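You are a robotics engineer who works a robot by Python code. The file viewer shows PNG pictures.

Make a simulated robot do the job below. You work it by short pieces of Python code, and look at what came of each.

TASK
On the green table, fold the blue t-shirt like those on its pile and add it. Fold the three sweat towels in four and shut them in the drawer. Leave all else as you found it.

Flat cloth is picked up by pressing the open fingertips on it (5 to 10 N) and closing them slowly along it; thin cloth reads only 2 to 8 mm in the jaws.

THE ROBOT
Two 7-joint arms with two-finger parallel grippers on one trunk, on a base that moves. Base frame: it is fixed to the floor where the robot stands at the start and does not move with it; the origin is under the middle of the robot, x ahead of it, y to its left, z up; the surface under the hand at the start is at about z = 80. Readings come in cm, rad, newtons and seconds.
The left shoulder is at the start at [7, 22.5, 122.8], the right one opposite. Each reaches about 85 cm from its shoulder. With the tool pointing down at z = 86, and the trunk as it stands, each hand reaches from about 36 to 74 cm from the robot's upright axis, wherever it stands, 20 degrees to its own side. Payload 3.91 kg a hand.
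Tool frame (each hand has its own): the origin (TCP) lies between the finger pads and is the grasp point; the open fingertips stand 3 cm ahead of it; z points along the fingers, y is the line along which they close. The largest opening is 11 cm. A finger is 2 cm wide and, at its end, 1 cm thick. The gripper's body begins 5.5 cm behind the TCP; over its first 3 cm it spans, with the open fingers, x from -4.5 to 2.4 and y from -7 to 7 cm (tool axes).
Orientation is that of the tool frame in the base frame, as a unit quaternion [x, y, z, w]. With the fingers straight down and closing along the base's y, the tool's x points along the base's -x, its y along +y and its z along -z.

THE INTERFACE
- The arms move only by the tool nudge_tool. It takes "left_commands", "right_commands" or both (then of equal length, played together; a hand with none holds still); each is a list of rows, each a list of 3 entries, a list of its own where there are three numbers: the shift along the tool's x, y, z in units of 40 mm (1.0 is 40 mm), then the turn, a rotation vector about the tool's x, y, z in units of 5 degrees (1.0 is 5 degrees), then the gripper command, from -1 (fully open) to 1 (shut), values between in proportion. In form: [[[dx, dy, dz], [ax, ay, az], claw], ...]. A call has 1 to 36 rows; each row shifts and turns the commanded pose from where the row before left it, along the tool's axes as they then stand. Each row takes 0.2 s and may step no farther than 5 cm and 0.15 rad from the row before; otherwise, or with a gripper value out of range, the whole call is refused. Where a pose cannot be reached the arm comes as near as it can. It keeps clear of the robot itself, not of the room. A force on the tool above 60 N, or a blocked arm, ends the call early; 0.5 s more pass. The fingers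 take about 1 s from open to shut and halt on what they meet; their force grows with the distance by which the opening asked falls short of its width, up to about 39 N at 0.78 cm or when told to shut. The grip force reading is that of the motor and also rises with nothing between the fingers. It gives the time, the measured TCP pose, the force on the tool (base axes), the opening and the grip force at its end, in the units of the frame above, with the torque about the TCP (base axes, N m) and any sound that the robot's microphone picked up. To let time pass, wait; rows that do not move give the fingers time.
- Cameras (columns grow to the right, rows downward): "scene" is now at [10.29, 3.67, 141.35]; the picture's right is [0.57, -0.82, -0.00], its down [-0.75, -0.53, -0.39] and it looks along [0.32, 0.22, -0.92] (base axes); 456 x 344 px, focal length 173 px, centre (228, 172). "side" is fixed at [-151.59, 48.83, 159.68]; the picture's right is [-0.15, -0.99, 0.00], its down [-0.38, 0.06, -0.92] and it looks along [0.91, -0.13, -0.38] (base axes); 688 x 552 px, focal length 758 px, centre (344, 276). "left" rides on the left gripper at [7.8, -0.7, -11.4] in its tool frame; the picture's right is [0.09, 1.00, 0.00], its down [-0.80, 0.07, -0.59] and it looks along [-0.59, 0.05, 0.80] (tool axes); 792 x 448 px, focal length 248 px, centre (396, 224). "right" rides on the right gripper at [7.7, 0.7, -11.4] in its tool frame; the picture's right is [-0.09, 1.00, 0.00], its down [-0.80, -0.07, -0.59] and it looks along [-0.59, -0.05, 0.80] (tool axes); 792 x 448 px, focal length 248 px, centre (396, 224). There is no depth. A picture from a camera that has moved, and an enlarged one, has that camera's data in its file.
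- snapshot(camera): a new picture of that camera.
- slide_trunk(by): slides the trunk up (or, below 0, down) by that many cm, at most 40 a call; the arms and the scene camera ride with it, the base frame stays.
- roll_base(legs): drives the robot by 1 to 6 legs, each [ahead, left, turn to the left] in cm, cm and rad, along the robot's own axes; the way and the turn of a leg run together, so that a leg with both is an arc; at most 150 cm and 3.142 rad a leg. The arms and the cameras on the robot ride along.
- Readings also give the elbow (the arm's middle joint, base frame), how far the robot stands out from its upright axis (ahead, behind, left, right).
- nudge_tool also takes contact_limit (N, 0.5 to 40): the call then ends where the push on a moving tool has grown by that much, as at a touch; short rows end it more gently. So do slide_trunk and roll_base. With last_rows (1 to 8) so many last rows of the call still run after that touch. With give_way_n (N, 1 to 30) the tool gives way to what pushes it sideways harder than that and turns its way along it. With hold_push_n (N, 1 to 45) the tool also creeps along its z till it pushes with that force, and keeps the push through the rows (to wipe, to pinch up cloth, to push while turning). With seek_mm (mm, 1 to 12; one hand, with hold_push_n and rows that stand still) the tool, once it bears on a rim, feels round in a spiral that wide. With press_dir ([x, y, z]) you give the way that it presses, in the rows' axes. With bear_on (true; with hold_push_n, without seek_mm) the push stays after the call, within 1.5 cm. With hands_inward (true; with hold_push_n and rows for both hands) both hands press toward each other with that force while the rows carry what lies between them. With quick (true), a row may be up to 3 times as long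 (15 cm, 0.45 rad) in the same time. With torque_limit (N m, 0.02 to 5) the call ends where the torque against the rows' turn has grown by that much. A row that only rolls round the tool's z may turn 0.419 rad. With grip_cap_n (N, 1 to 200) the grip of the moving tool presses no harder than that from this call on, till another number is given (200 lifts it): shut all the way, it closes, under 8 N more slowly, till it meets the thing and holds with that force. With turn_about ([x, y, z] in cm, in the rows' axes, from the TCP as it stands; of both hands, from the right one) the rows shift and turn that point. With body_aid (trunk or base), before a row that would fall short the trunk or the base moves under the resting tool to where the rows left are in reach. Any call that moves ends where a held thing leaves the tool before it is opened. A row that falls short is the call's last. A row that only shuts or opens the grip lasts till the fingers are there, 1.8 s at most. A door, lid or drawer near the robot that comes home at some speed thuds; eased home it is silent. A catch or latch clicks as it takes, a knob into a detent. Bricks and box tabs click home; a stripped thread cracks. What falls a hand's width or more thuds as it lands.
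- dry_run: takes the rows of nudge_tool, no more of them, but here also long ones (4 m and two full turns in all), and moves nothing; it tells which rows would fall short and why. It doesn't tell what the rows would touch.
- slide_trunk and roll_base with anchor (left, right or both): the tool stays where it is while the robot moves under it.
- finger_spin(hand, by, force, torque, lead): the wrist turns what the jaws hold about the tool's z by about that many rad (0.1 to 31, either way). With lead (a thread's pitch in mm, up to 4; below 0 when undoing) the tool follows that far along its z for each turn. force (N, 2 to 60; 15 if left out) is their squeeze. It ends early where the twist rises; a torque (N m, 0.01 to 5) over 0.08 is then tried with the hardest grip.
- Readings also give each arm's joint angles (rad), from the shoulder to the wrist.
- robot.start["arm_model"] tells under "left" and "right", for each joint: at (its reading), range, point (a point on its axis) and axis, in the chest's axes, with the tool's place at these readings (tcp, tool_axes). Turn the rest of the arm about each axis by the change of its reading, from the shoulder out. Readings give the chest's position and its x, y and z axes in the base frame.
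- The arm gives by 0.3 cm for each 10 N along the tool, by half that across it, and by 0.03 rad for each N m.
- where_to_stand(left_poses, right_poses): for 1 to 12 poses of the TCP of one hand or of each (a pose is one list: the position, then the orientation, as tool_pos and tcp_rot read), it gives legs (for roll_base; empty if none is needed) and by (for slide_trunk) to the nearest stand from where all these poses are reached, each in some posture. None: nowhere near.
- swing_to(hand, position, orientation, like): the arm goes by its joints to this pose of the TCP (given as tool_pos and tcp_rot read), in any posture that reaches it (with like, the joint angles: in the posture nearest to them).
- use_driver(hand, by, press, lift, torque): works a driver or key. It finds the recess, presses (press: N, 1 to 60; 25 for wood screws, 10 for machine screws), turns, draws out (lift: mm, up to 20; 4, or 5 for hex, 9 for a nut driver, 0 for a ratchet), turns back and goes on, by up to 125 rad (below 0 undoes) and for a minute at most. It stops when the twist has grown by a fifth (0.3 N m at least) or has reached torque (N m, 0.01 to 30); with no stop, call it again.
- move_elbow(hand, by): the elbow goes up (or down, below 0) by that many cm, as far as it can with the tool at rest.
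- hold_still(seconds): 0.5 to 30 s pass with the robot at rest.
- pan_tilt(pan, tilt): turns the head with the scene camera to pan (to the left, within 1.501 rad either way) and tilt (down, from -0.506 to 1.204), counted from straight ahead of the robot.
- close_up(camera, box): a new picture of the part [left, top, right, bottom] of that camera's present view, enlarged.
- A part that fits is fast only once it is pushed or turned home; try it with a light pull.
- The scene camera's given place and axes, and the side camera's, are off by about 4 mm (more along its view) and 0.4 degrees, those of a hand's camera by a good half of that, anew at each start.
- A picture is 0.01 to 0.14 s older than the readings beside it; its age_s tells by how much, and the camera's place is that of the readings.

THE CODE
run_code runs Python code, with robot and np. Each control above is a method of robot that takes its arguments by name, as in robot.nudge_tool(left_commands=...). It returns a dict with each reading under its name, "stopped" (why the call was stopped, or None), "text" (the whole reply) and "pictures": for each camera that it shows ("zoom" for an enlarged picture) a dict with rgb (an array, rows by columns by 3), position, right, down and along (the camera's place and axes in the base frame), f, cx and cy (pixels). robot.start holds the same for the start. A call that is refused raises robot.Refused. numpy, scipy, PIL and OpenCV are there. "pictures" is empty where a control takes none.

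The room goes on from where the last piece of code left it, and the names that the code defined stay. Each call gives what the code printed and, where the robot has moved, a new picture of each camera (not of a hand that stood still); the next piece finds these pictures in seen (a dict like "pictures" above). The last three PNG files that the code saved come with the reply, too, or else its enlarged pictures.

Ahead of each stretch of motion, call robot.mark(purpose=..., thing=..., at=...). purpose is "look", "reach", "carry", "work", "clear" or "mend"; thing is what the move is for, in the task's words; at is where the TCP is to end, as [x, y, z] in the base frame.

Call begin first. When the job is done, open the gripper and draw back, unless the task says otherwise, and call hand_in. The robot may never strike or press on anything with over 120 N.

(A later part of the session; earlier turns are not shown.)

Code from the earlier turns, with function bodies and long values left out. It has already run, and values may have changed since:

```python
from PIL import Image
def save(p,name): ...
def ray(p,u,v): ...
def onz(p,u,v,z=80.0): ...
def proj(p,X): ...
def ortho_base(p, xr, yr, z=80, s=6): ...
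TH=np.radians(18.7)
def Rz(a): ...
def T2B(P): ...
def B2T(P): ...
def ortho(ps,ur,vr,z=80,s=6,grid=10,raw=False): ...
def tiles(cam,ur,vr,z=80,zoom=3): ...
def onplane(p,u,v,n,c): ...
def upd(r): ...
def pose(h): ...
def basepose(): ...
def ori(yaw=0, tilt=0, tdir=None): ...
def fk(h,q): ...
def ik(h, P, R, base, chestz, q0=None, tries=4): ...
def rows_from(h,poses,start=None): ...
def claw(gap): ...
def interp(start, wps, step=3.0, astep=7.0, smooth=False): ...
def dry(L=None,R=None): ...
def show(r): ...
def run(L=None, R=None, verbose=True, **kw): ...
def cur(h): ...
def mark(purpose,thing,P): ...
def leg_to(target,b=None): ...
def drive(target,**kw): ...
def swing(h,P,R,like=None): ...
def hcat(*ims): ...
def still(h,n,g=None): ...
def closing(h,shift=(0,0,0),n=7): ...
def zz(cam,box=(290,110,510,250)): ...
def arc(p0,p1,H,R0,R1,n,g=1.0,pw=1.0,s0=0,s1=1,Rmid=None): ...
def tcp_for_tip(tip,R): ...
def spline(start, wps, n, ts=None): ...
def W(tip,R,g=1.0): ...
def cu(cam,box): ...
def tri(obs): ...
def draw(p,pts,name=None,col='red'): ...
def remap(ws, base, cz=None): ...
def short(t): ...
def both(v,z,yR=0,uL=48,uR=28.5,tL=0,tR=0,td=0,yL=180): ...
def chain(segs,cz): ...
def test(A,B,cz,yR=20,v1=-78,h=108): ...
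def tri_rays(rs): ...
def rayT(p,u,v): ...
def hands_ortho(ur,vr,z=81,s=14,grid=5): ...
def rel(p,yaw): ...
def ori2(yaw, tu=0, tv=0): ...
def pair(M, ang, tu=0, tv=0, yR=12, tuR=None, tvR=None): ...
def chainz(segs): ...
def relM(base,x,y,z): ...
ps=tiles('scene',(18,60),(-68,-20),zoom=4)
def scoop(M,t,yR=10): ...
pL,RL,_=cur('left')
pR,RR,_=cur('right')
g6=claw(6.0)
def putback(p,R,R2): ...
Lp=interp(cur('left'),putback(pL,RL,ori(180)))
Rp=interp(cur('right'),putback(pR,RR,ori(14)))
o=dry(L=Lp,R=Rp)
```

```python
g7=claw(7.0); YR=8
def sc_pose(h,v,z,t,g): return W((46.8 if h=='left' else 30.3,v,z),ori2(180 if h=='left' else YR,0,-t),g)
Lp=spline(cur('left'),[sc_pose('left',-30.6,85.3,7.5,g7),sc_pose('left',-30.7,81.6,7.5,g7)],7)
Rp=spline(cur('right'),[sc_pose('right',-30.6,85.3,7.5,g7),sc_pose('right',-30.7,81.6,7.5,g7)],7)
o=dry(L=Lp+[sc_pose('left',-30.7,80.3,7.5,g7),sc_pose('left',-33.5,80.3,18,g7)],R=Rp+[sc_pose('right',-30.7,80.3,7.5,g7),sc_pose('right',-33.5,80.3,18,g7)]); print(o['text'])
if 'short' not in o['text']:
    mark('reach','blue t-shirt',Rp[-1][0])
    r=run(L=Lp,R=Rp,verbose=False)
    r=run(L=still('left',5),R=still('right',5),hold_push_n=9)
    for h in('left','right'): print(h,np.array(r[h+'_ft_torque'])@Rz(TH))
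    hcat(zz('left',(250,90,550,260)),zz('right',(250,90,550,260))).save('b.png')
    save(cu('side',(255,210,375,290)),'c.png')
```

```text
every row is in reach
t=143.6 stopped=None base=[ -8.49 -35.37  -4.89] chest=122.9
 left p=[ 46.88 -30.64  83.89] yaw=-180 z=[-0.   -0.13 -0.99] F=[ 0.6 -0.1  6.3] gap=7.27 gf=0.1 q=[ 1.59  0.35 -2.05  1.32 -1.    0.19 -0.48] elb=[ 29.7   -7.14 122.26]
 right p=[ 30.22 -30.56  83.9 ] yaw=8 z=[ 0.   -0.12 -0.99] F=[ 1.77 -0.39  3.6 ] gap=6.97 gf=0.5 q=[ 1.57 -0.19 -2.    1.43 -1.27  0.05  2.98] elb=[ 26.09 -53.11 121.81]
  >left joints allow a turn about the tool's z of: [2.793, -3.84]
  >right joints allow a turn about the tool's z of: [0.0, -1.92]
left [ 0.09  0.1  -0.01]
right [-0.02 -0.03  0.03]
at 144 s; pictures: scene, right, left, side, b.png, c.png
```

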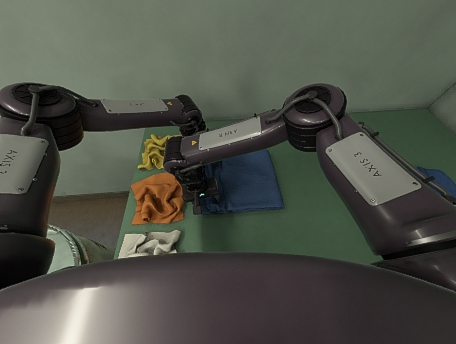

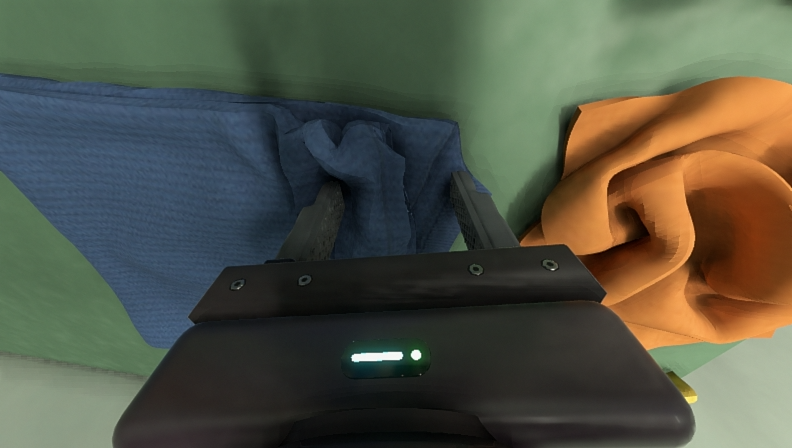

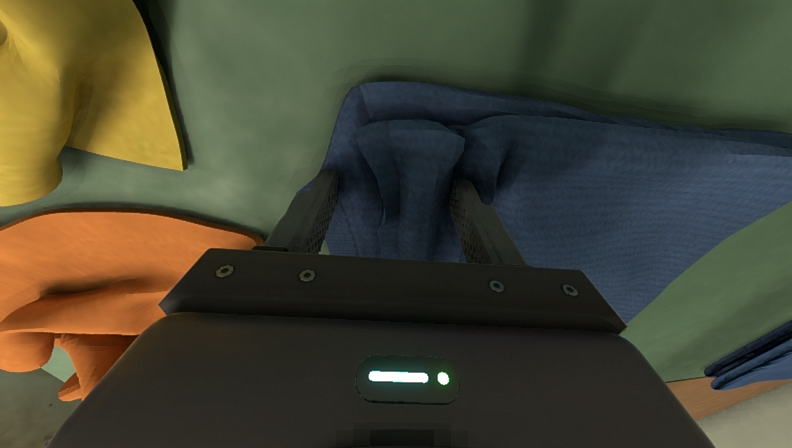

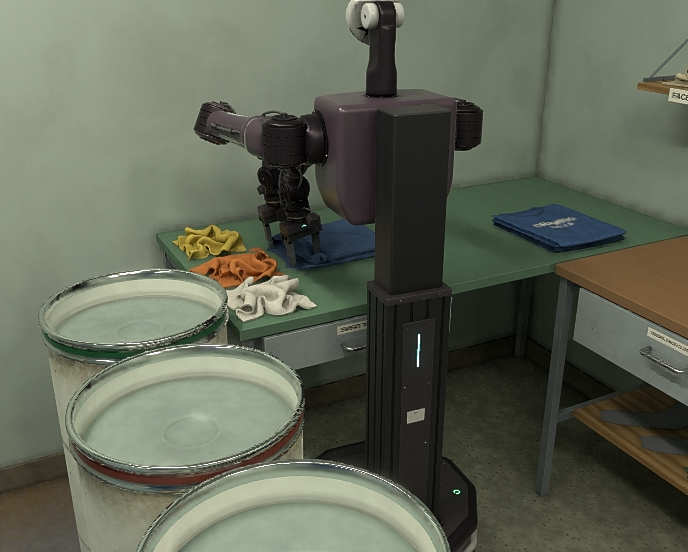

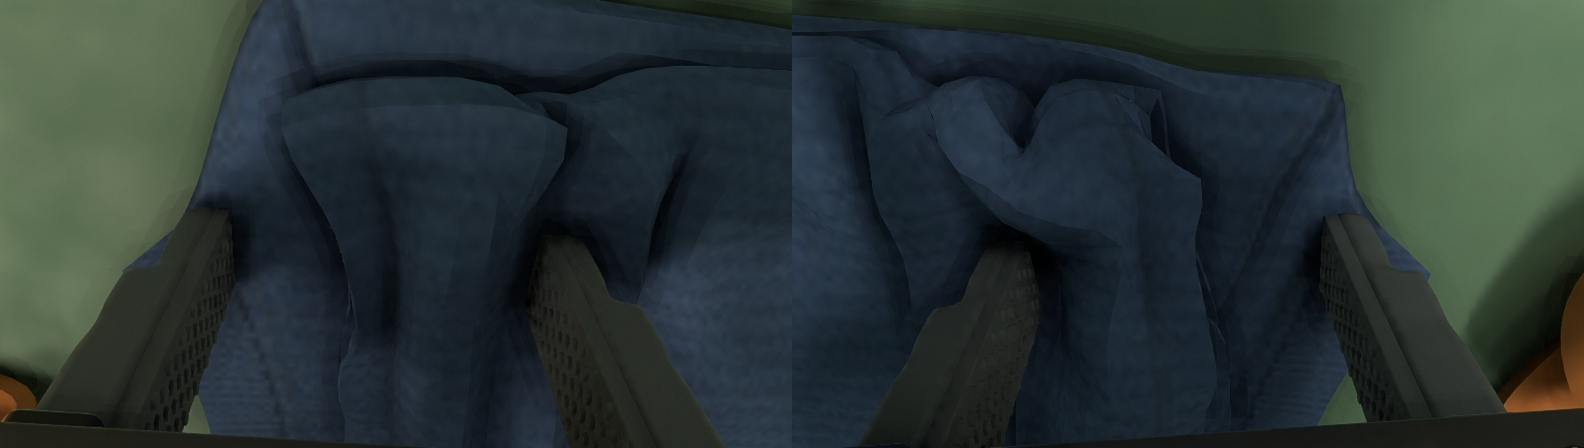

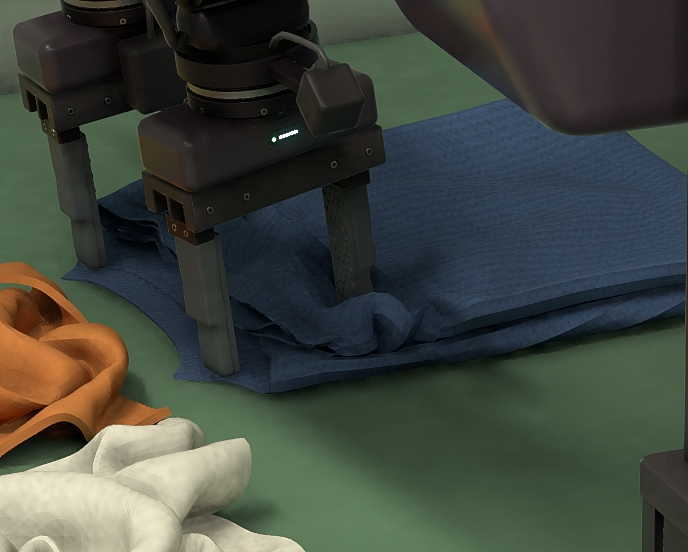

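```python
def tip(h): p,R=pose(h); return p+3*R.apply([0,0,1])
def scoop_rows(h,yaw0,yaw1,g0=7.0):
    t0=tip(h); vin=t0[1]-g0/2; rows=[]
    for k in range(4): rows.append(W(t0,ori2(yaw0+(yaw1-yaw0)*min(1,(k+1)/4)*0.5,0,-(7.5+1.5*min(1,(k+1)/2))),claw(g0)))
    gaps=list(np.linspace(g0,1.9,9)[1:])
    geo=[g0,g0]+gaps+[1.5]; cl=[claw(x) for x in gaps]+[1.0,1.0,1.0]
    for k,(ga,c) in enumerate(zip(geo,cl)):
        th=max(9,np.degrees(np.arcsin(0.50/(ga/2+0.5)))); th=min(th,19)
        rows.append(W((t0[0],vin+ga/2,t0[2]),ori2(yaw0+(yaw1-yaw0)*(0.5+0.5*(k+1)/len(geo)),0,-th),c))
    return rows+[rows[-1]]*2
Lp=scoop_rows('left',180,180);Rp=scoop_rows('right',8,16)
o=dry(L=Lp,R=Rp); print(o['text'])
if 'short' not in o['text']:
    mark('work','blue t-shirt',Rp[-1][0])
    r=run(L=Lp,R=Rp,hold_push_n=9)
    hcat(zz('left',(250,90,550,260)),zz('right',(250,90,550,260))).save('b.png')
    save(cu('side',(255,210,375,290)),'c.png')
```

```text
every row is in reach
t=147.4 stopped=None base=[ -8.49 -35.37  -4.89] chest=122.8
 left p=[ 46.7  -32.58  83.71] yaw=180 z=[-0.01 -0.33 -0.95] F=[-2.43  1.56  6.8 ] gap=0.93 gf=38.5 q=[ 1.53  0.44 -1.98  1.35 -0.86  0.23 -0.52] elb=[ 29.    -4.14 121.04]
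 right p=[ 30.38 -32.34  83.8 ] yaw=15 z=[ 0.   -0.33 -0.94] F=[1.87 1.79 7.8 ] gap=0.89 gf=39.1 q=[ 1.57 -0.34 -2.08  1.29 -1.41  0.13  2.83] elb=[ 25.39 -48.79 122.02]
  >left joints allow a turn about the tool's z of: [2.793, -4.014]
  >right joints allow a turn about the tool's z of: [0.175, -0.524]
at 148 s; pictures: scene, right, left, side, b.png, c.png
```

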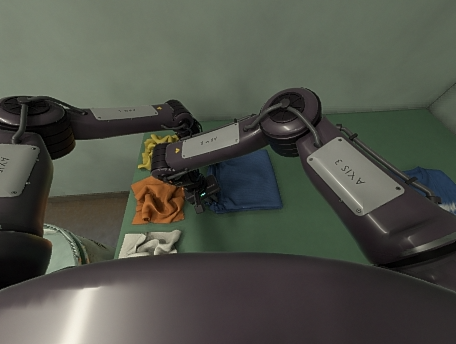

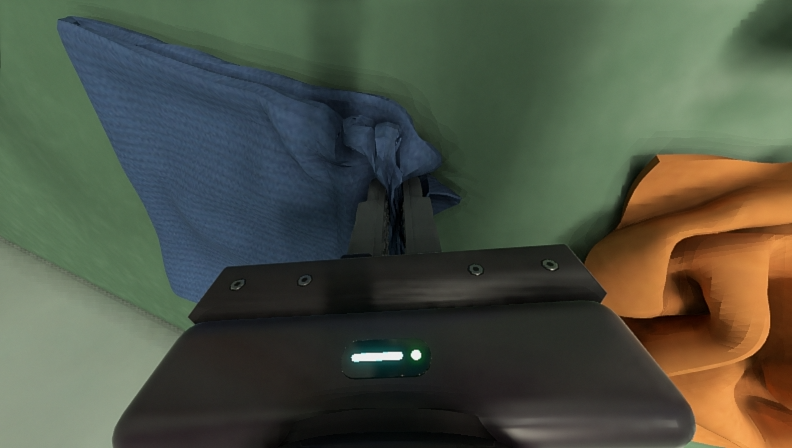

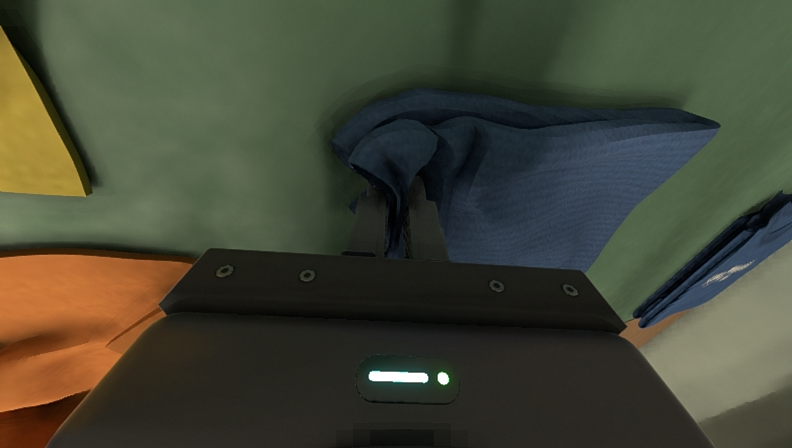

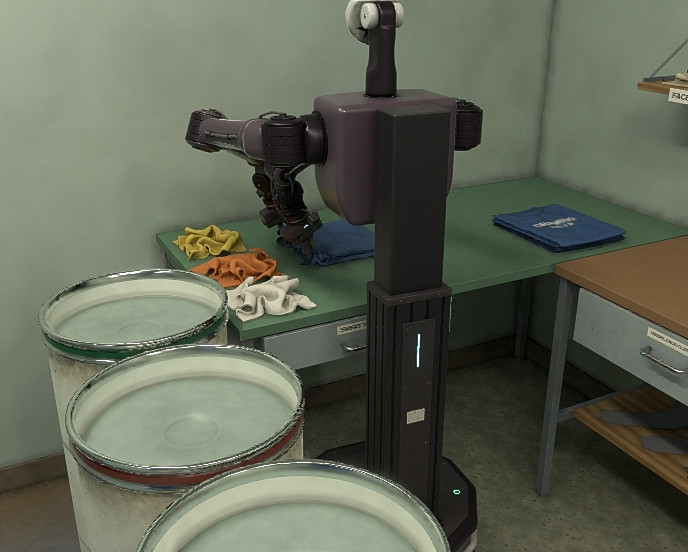

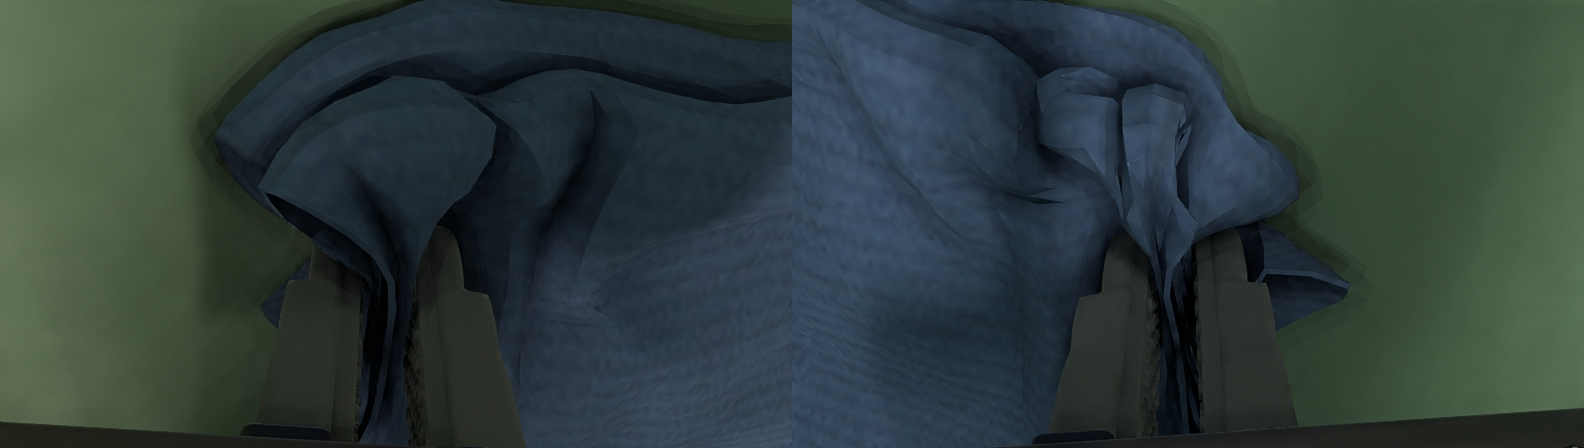

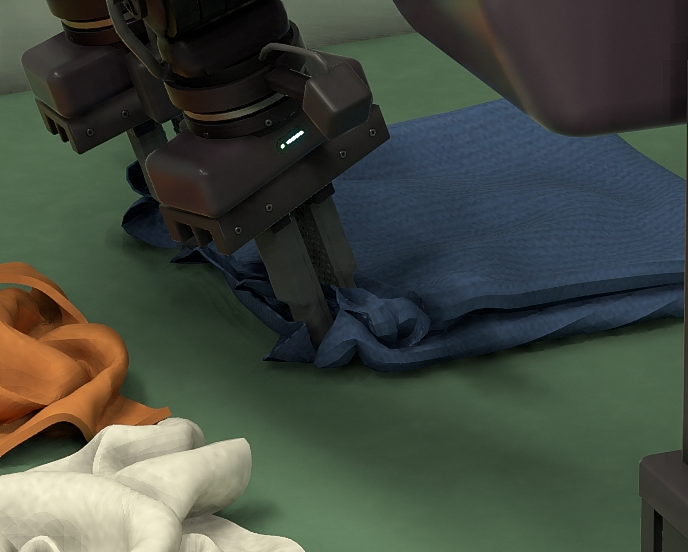

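```python
SEP=16.4; YRL=15
def pair(M,ang,tu=0,tv=0,yR=None,g=1.0):
    if yR is None: yR=YRL
    e=np.array([np.cos(np.radians(ang)),np.sin(np.radians(ang)),0])*SEP/2
    return W(np.array(M)+e,ori2(180+ang,tu,tv),g),W(np.array(M)-e,ori2(ang+yR,tu,tv),g)
def two(seq,n,ts=None):
    if ts is None:
        P=np.array([pose('right')[0]]+[s[1][0] for s in seq]);Q=np.array([pose('left')[0]]+[s[0][0] for s in seq])
        ts=np.r_[0,np.cumsum(np.maximum(np.maximum(np.linalg.norm(np.diff(P,axis=0),axis=1),np.linalg.norm(np.diff(Q,axis=0),axis=1)),1))]
    return spline(cur('left'),[s[0] for s in seq],n,ts),spline(cur('right'),[s[1] for s in seq],n,ts)
Lp,Rp=two([pair((38.5,-35,86),0,0,-17),pair((38.5,-39,94),0,0,-13,18)],8)
o=dry(L=Lp,R=Rp); print(o['text'])
if 'short' not in o['text']:
    mark('carry','blue t-shirt',(27.5,-121,88))
    r=run(L=Lp,R=Rp)
    hcat(zz('left',(200,50,600,270)),zz('right',(200,50,600,270))).save('b.png')
    save(cu('side',(245,170,405,298)),'c.png')
```

```text
every row is in reach
t=149.6 stopped=None base=[ -8.49 -35.37  -4.89] chest=122.8
 left p=[ 46.6  -38.77  96.72] yaw=-180 z=[ 0.   -0.22 -0.98] F=[-1.93  0.23 -0.7 ] gap=0.90 gf=38.8 q=[ 1.77  0.27 -1.88  1.36 -1.14  0.32 -0.35] elb=[ 29.65  -9.47 127.85]
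 right p=[ 30.4  -38.74  96.45] yaw=18 z=[-0.01 -0.22 -0.98] F=[ 1.67 -0.36  0.6 ] gap=0.86 gf=38.9 q=[ 2.04 -0.01 -2.03  1.81 -1.25  0.38  2.9 ] elb=[ 24.07 -58.43 135.71]
  >left joints allow a turn about the tool's z of: [3.142, -3.491]
  >right joints allow a turn about the tool's z of: [0.175, -2.967]
at 150 s; pictures: scene, right, left, side, b.png, c.png
```

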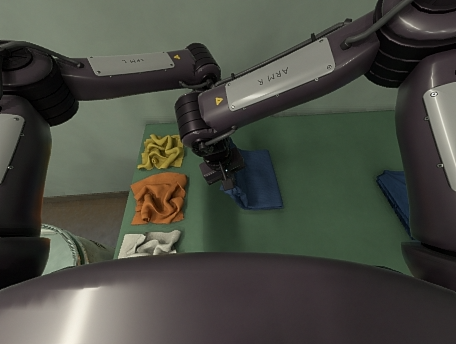

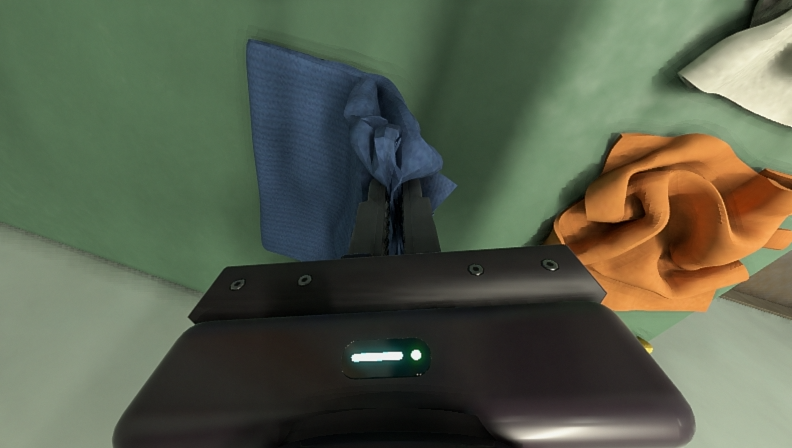

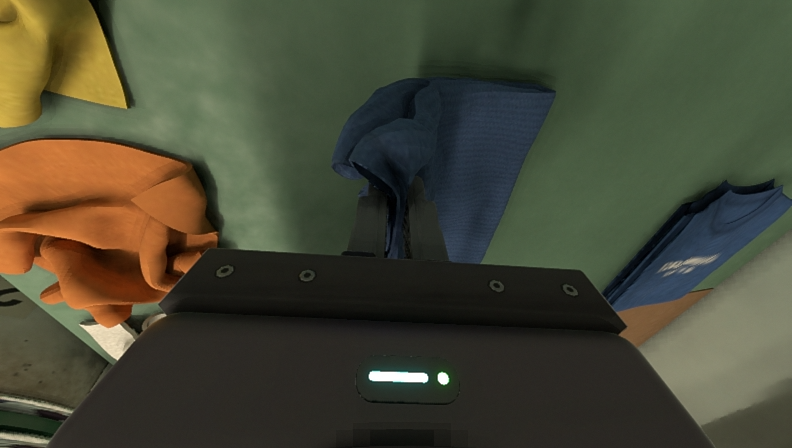

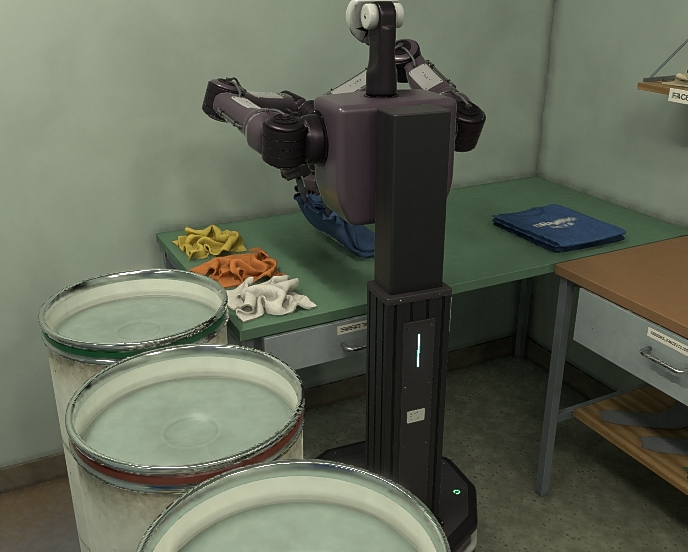

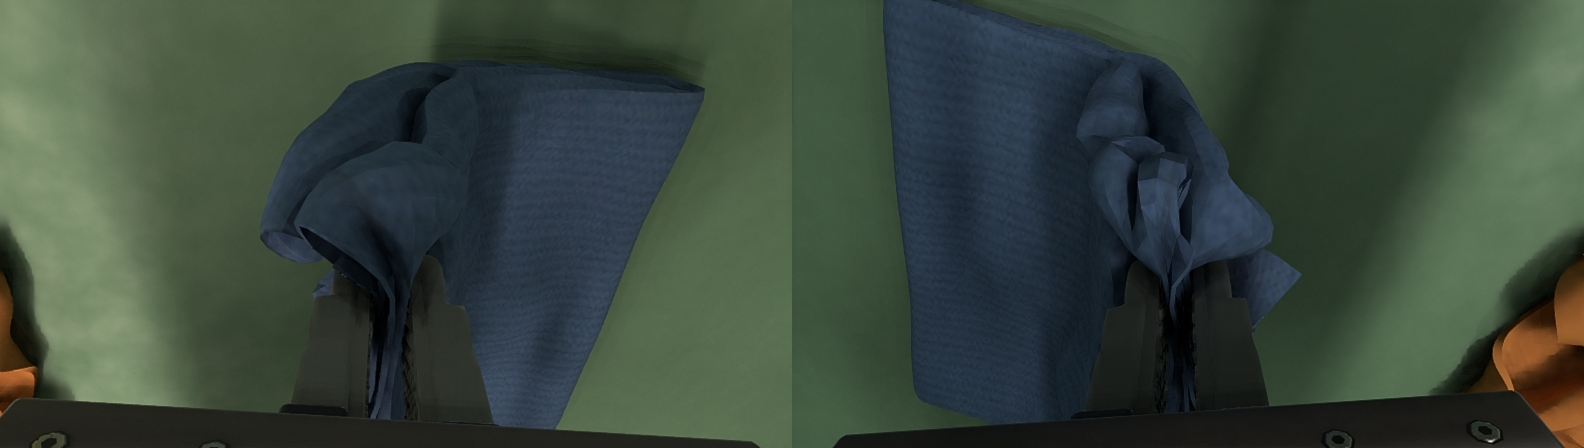

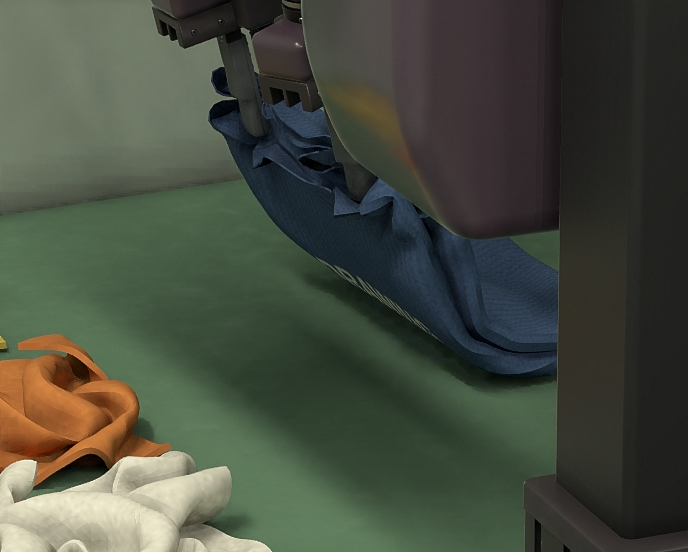

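```python
B=tuple(basepose()); C=(-7.5,-61,-46)
seq=[pair((38.8,-43,104),2,0,-10,20),pair((39.5,-44,111),14,3,-8,20),pair(relM(B,48,-8,114),B[2]+55,8,-3,15),pair(relM(B,48,-8,114),B[2]+100,10,0,15)]
Lp,Rp=two(seq,30,[0,7,13,21,30])
o=dry(L=Lp,R=Rp); print(o['text'])
print(chainz([(B,122.8,seq),(C,122.8,[pair((4.5,-113,113),90,-15,-18),pair((15,-113,100),90,0,-18),pair((27.5,-113,85.5),90,8,-18),pair((38,-113,85),90,25,-18)])]))
if 'short' not in o['text']:
    r=run(L=Lp,R=Rp)
    save(cu('scene',(130,90,330,260)),'a.png')
```

```text
every row is in reach
every row is in reach
t=160.6 stopped=None base=[ -8.49 -35.37  -4.89] chest=122.8
 left p=[ 37.48 -39.11 116.58] yaw=-85 z=[ 0.18 -0.   -0.98] F=[-0.23 -1.61 -1.2 ] gap=0.87 gf=38.7 q=[ 2.46  0.17 -1.96  1.71 -1.23  0.65  1.68] elb=[ 20.26 -11.57 145.63]
 right p=[ 38.65 -55.46 117.01] yaw=110 z=[ 0.18  0.   -0.98] F=[-1.29  2.12 -0.5 ] gap=0.77 gf=38.3 q=[ 2.62  0.54 -2.26  1.87 -1.18  0.64  0.76] elb=[  9.89 -73.48 145.24]
  >left joints allow a turn about the tool's z of: [5.061, -1.396]
  >right joints allow a turn about the tool's z of: [2.269, -3.84]
at 161 s; pictures: scene, right, left, side, a.png
```

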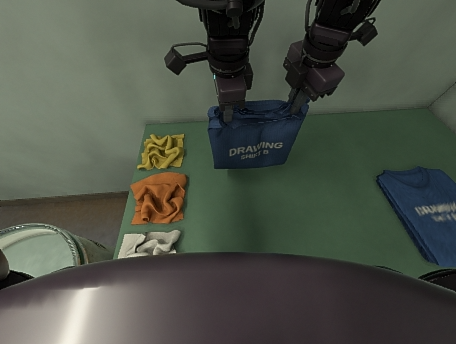

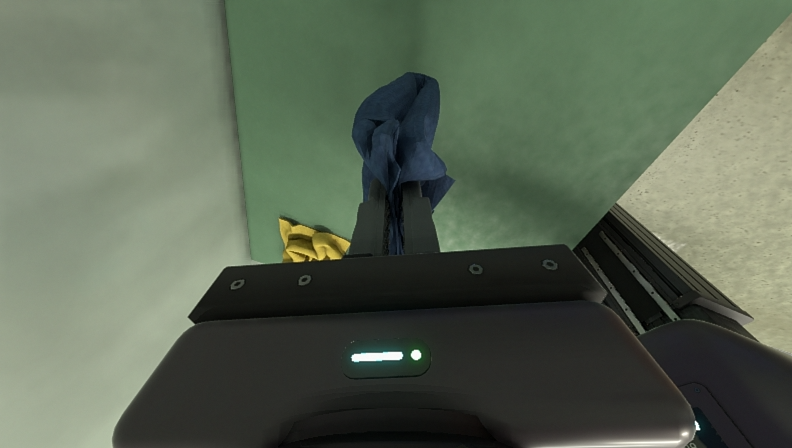

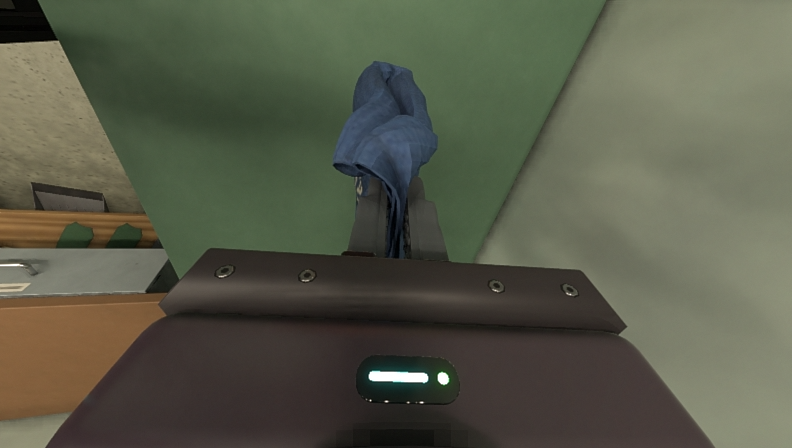

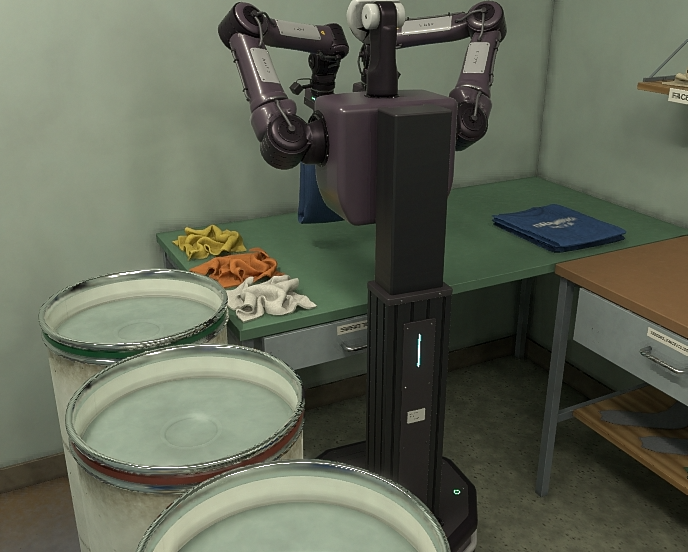

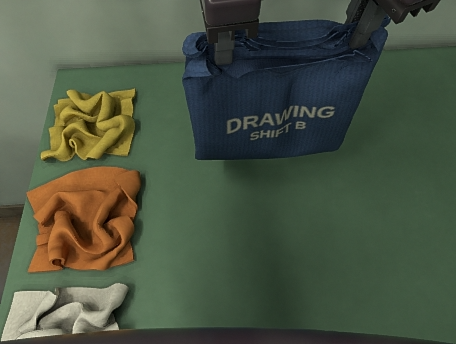

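```python
zc=cu('scene',(190,130,310,220)); zs=cu('side',(280,170,380,250)); 
Image.fromarray(zc['rgb']).resize((912,688),Image.LANCZOS).save('a.png'); save(zs,'b.png')
sd=robot.snapshot(camera='side')['pictures']['side']; sc=robot.snapshot(camera='scene')['pictures']['scene']
o_,d_=rayT(sd,638,85)
for v_ in(-120,-130,-140): print(o_+d_*(v_-o_[1])/d_[1])
print(tri([(sc,215,169),(sd,299,222)]))
TOW0=tiles('scene',(12,75),(-26,4),zoom=5)
ortho(TOW0,(10,75),(-28,6),s=16,grid=5,z=81).save('c.png')
```

```text
[   1.38 -120.    127.6 ]
[  10.41 -130.    125.72]
[  19.45 -140.    123.85]
(array([ 40.23, -33.74,  88.73]), [0.69, 0.69])
at 161 s; pictures: a.png, b.png, c.png
```

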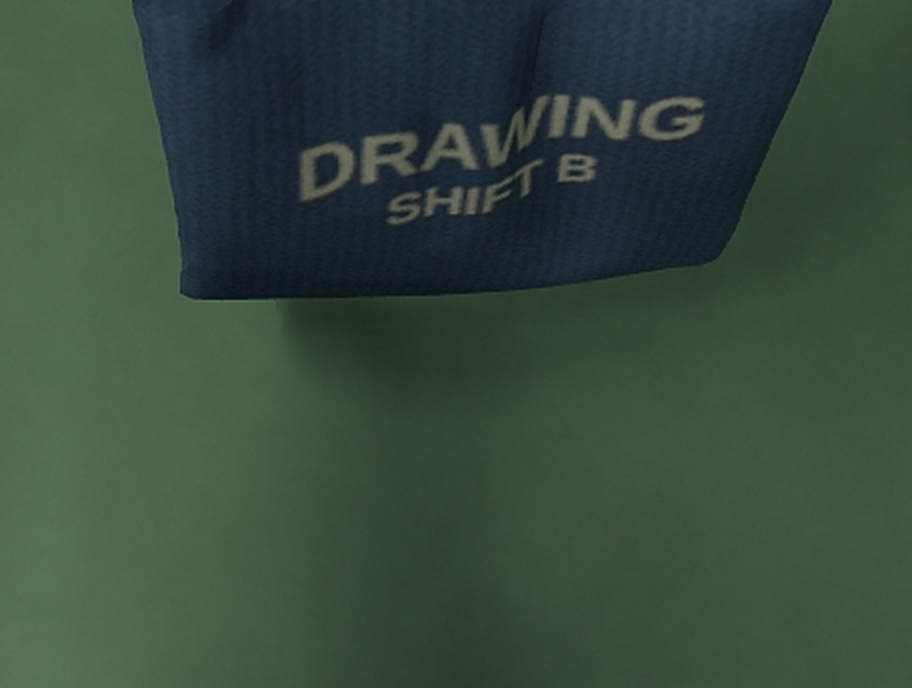

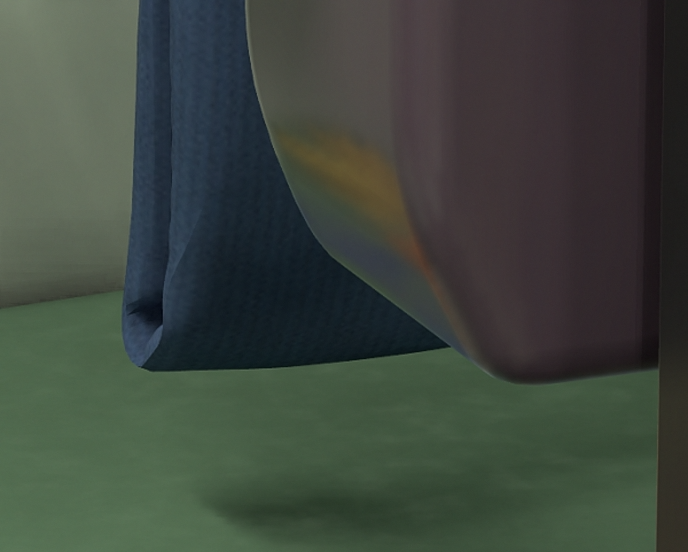

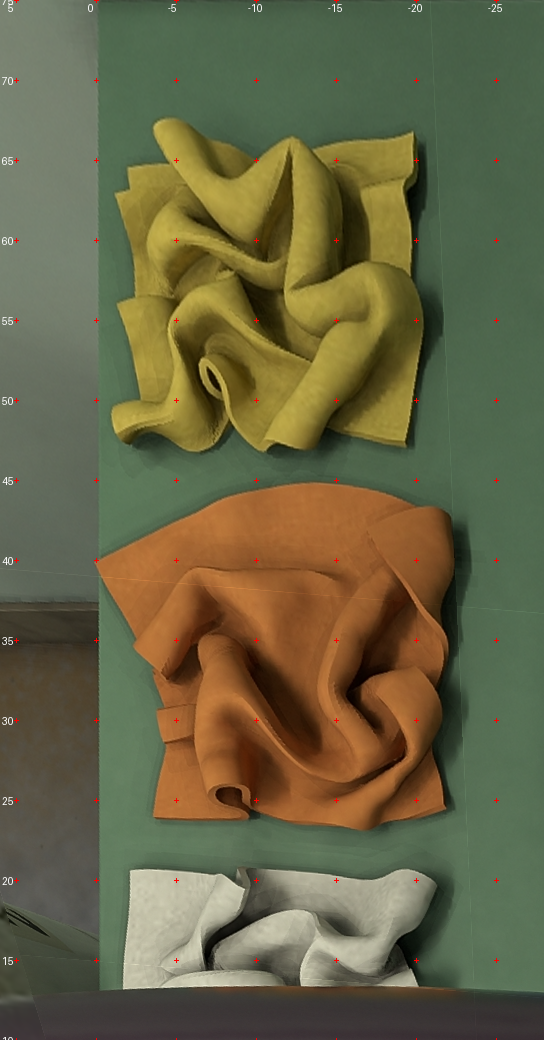

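```python
def cam_at(p,base):
    b=basepose(); Rr=Rz(np.radians(base[2]-b[2])); q=dict(p)
    P=B2T(p['position']); q['position']=T2B(Rr@(P-[b[0],b[1],0])+[base[0],base[1],0])
    for k in('right','down','along'): q[k]=Rr@np.array(p[k])
    return q
old=cam_at(sc,(-6.99,-60.88,-37.72))
print(tri([(old,433,43),(sd,638,85)]))
save(cu('side',(600,30,688,130)),'a.png')
```

```text
(array([  10.73, -130.34,  125.64]), [0.02, 0.02])
at 161 s; pictures: a.png
```

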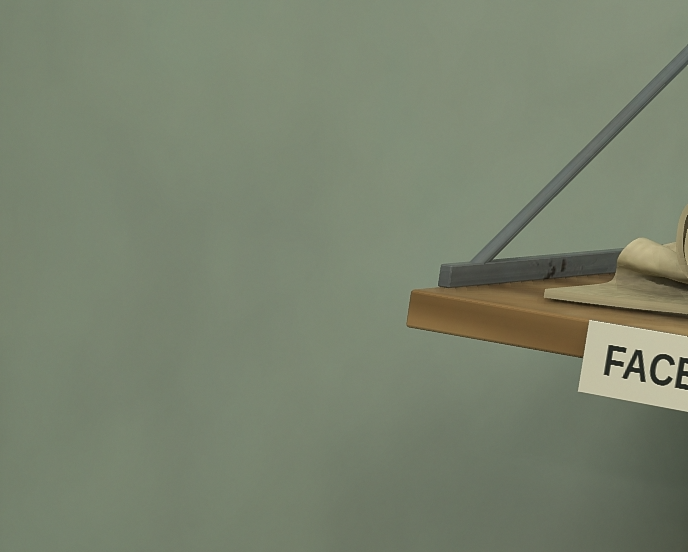

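```python
r=drive(C)
ps=tiles('scene',(-3,42),(-133,-94),zoom=5)
hcat(ortho(ps,(-4,44),(-134,-92),s=14,grid=5,z=82.8),ortho(tiles('side',(-3,42),(-133,-94),zoom=5),(-4,44),(-134,-92),s=14,grid=5,z=82.8)).save('a.png')
```

```text
t=163.6 stopped=None base=[ -7.22 -60.93 -46.37] chest=122.9
 left p=[ 24.37 -93.86 116.72] yaw=-126 z=[ 0.13 -0.12 -0.98] F=[-1.02 -0.82 -1.2 ] gap=0.87 gf=38.5 q=[ 2.46  0.17 -1.96  1.71 -1.23  0.65  1.69] elb=[ 29.37 -61.79 145.93]
 right p=[  14.5  -106.91  117.  ] yaw=69 z=[ 0.13 -0.12 -0.98] F=[ 1.3   0.41 -0.9 ] gap=0.78 gf=38.5 q=[ 2.62  0.54 -2.26  1.86 -1.18  0.64  0.76] elb=[ -19.07 -101.19  144.71]
at 164 s; pictures: scene, right, left, side, a.png
```

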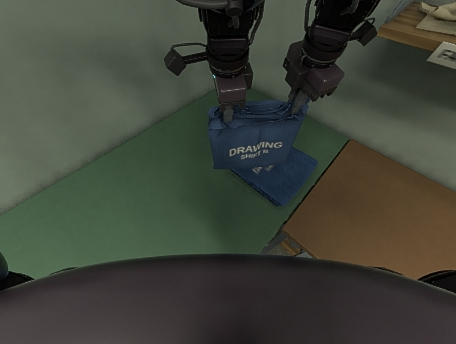

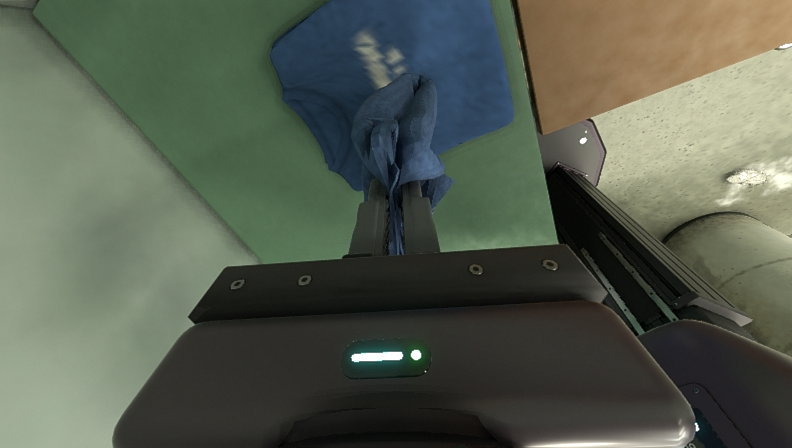

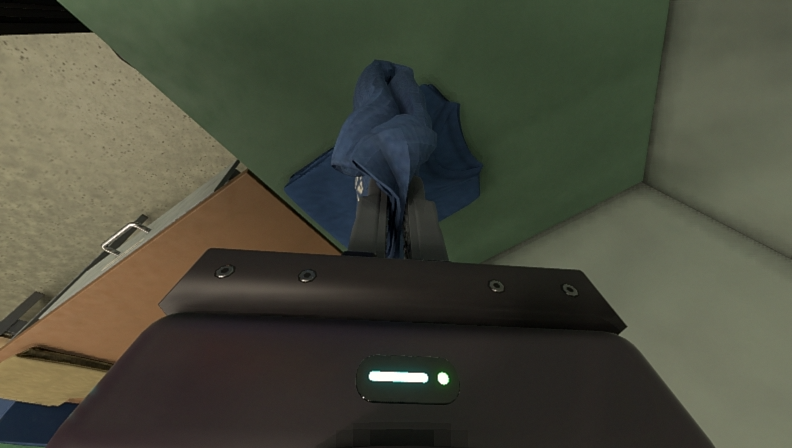

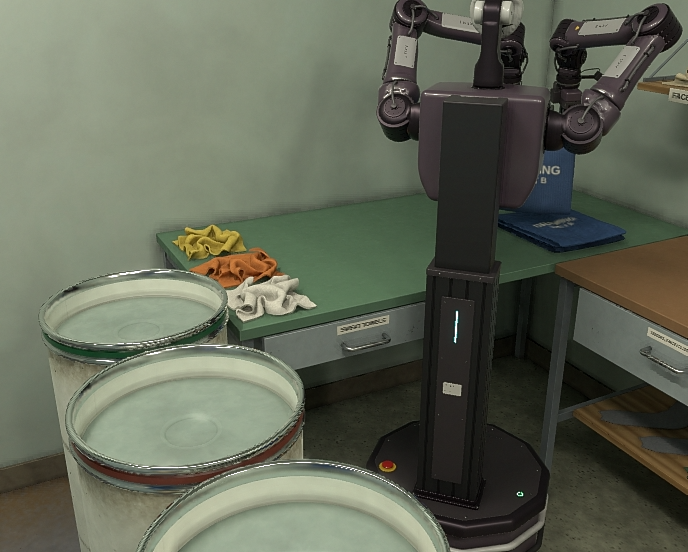

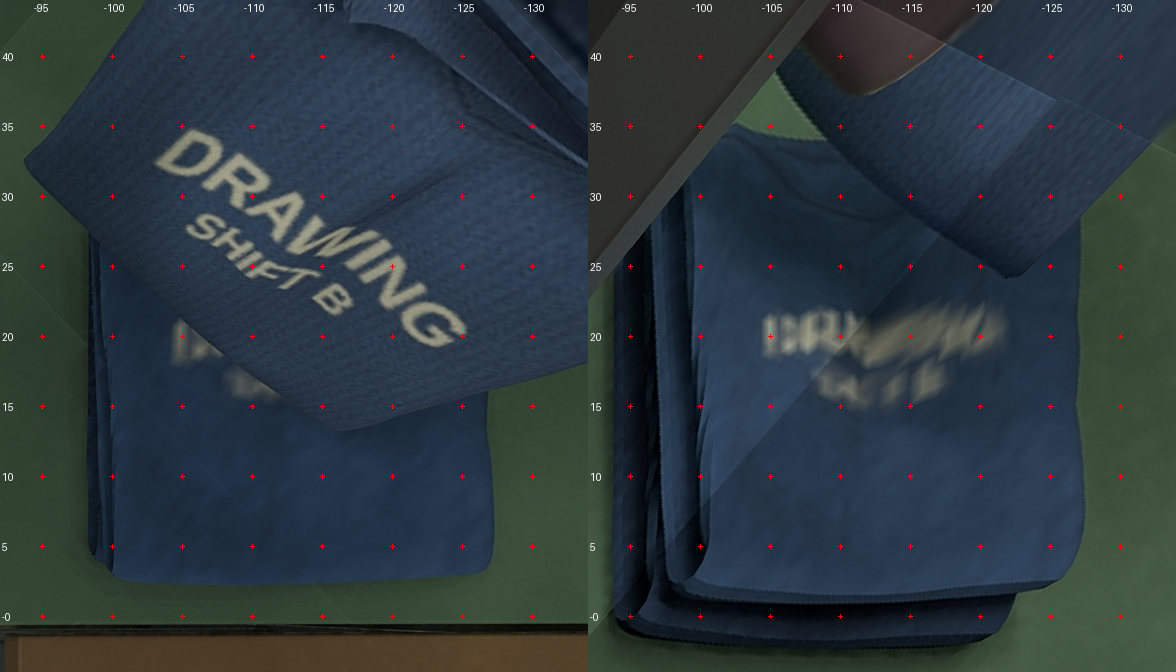

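```python
seq=[pair((11,-107.5,113),72,-3,-17),pair((3.5,-113.1,110.5),90,-14,-22)]
Lp,Rp=two(seq,16)
lay=[pair((15,-113.1,100),90,0,-22),pair((27.5,-113.1,85.5),90,8,-18),pair((38,-113,85),90,25,-18)]
o=dry(L=Lp+[s[0] for s in lay],R=Rp+[s[1] for s in lay]); print(o['text'])
cam=[P+R.apply([10.3,0,-11.4]) for P,R,g in Rp]; print(np.array(cam)[-4:])
if 'short' not in o['text']:
    r=run(L=Lp,R=Rp)
    zs=cu('side',(490,130,660,266)); save(zs,'b.png')
    zc=cu('scene',(250,110,400,225)); Image.fromarray(zc['rgb']).resize((912,688),Image.LANCZOS).save('a.png')
```

```text
every row is in reach
[[   9.31 -123.98  128.2 ]
 [   9.46 -124.5   127.7 ]
 [   9.61 -124.98  127.14]
 [   9.77 -125.41  126.54]]
t=168.0 stopped=None base=[ -7.22 -60.93 -46.37] chest=122.8
 left p=[   4.08 -103.85  113.35] yaw=-87 z=[-0.22 -0.36 -0.9 ] F=[-0.08 -2.72 -0.4 ] gap=0.86 gf=37.7 q=[ 2.12 -0.07 -1.64  1.57 -1.01  0.35  2.66] elb=[ 28.42 -71.43 137.96]
 right p=[   4.12 -120.06  113.23] yaw=107 z=[-0.23 -0.36 -0.9 ] F=[-0.08  2.88  0.7 ] gap=0.77 gf=37.6 q=[ 2.56  0.48 -2.55  1.73 -1.39  0.42 -0.23] elb=[ -16.93 -101.47  144.44]
  >left joints allow a turn about the tool's z of: [3.665, -0.524]
  >right joints allow a turn about the tool's z of: [3.142, -2.618]
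at 168 s; pictures: scene, right, left, side, b.png, a.png
```

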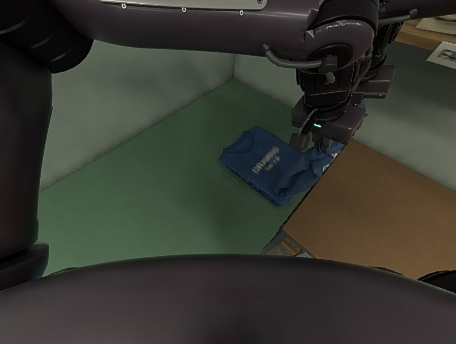

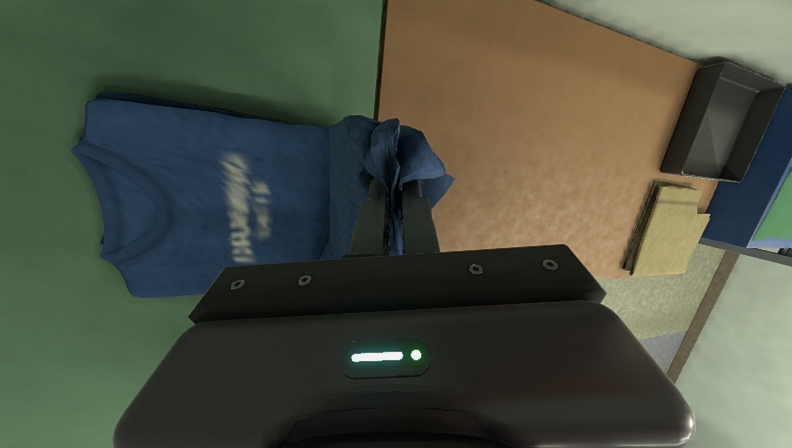

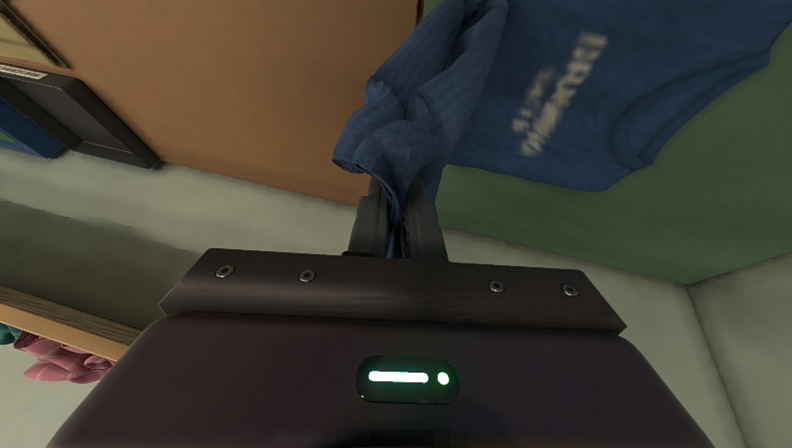

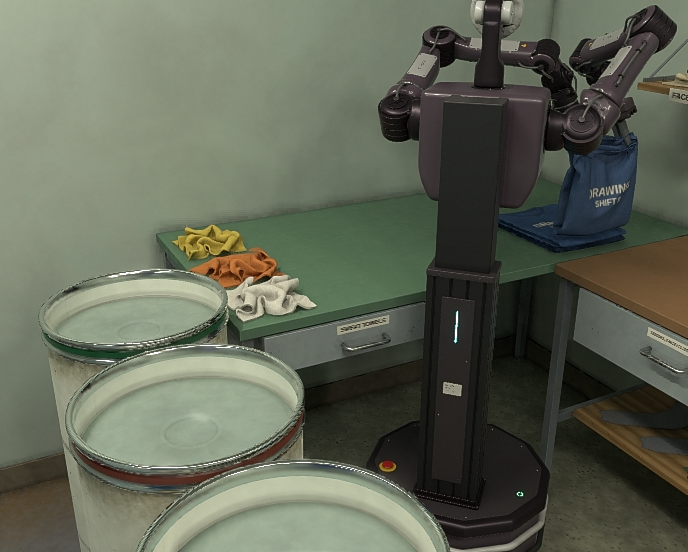

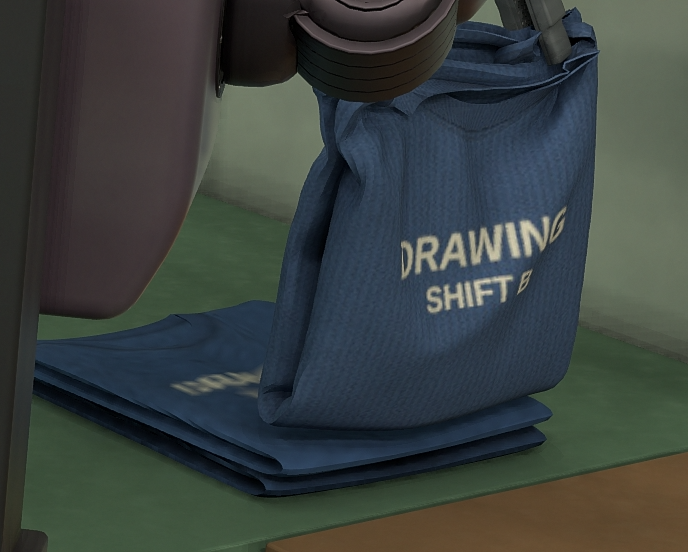

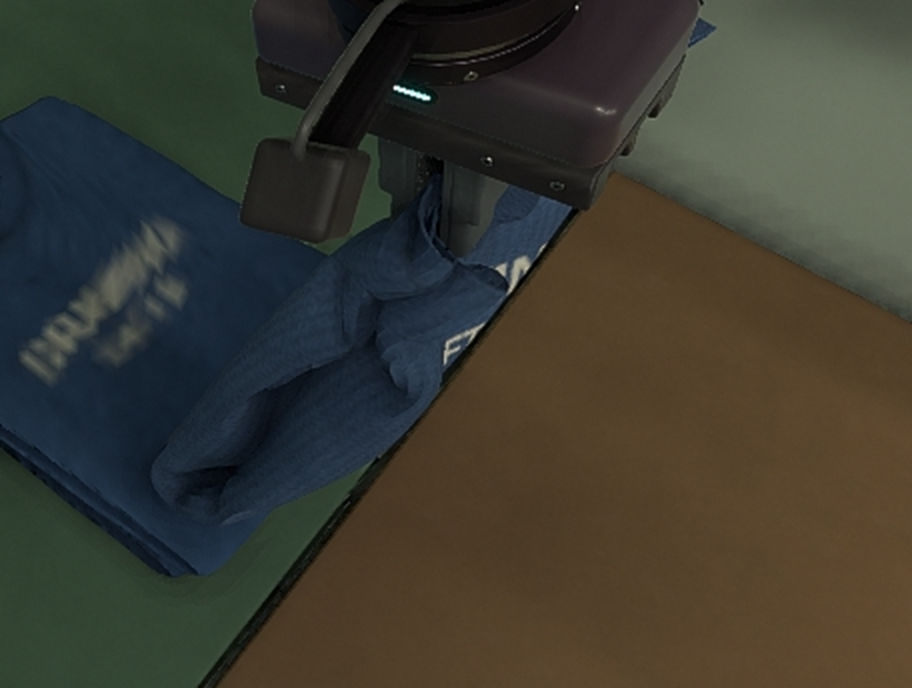

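```python
print(tri([(zs,277,426),(zc,105,258)]))
print(tri([(zs,283,472),(zc,103,286)]))
o_,d_=rayT(zs,560,385); print([o_+d_*(z-o_[2])/d_[2] for z in(84.5,85.5)])
o_,d_=rayT(zs,551,413); print([o_+d_*(z-o_[2])/d_[2] for z in(82.5,83)])
pr=robot.snapshot(camera='right')['pictures']['right']
ortho(pr,(-6,44),(-134,-92),s=14,grid=5,z=83.5).save('a.png')
```

```text
(array([   5.1 , -101.47,   85.35]), [0.74, 0.74])
(array([   3.15, -100.19,   82.5 ]), [0.35, 0.35])
[array([   4.07, -127.62,   84.5 ]), array([   1.98, -125.24,   85.5 ])]
[array([   3.72, -126.72,   82.5 ]), array([   2.71, -125.57,   83.  ])]
at 169 s; pictures: a.png
```

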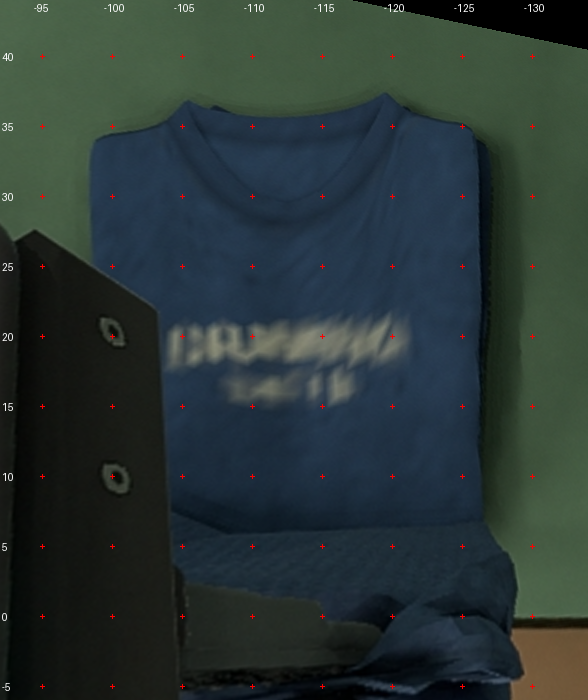

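```python
vM=-112.4
seq=[pair((4.0,vM,107.3),90,-12,-22),pair((9,vM,104.3),90,-6,-21),pair((15,vM,99),90,0,-20),pair((21,vM,92.8),90,4,-18),pair((26.8,vM,86.5),90,6,-15)]
Lp,Rp=two(seq,22)
o=dry(L=Lp,R=Rp); print(o['text'])
if 'short' not in o['text']:
    r=run(L=Lp,R=Rp)
    zs=cu('side',(490,160,650,288)); save(zs,'b.png')
    ps=tiles('scene',(-3,42),(-133,-94),zoom=5)
    ortho(ps,(-4,44),(-134,-92),s=14,grid=5,z=84).save('a.png')
```

```text
every row is in reach
t=173.7 stopped=None base=[ -7.22 -60.93 -46.37] chest=122.8
 left p=[  26.67 -103.37   89.41] yaw=-91 z=[ 0.1  -0.26 -0.96] F=[-2.32 -1.86  1.4 ] gap=0.87 gf=38.3 q=[ 1.82 -0.02 -2.19  1.4  -0.84  0.09  2.29] elb=[ 32.51 -72.94 129.  ]
 right p=[  26.68 -119.83   89.59] yaw=105 z=[ 0.09 -0.26 -0.96] F=[-0.78  1.43  0.5 ] gap=0.78 gf=37.9 q=[ 1.72  0.22 -2.22  1.04 -1.01  0.15 -0.17] elb=[  -1.99 -105.98  126.24]
  >left joints allow a turn about the tool's z of: [5.585, -1.222]
  >right joints allow a turn about the tool's z of: [3.665, -2.967]
at 174 s; pictures: scene, right, left, side, b.png, a.png
```

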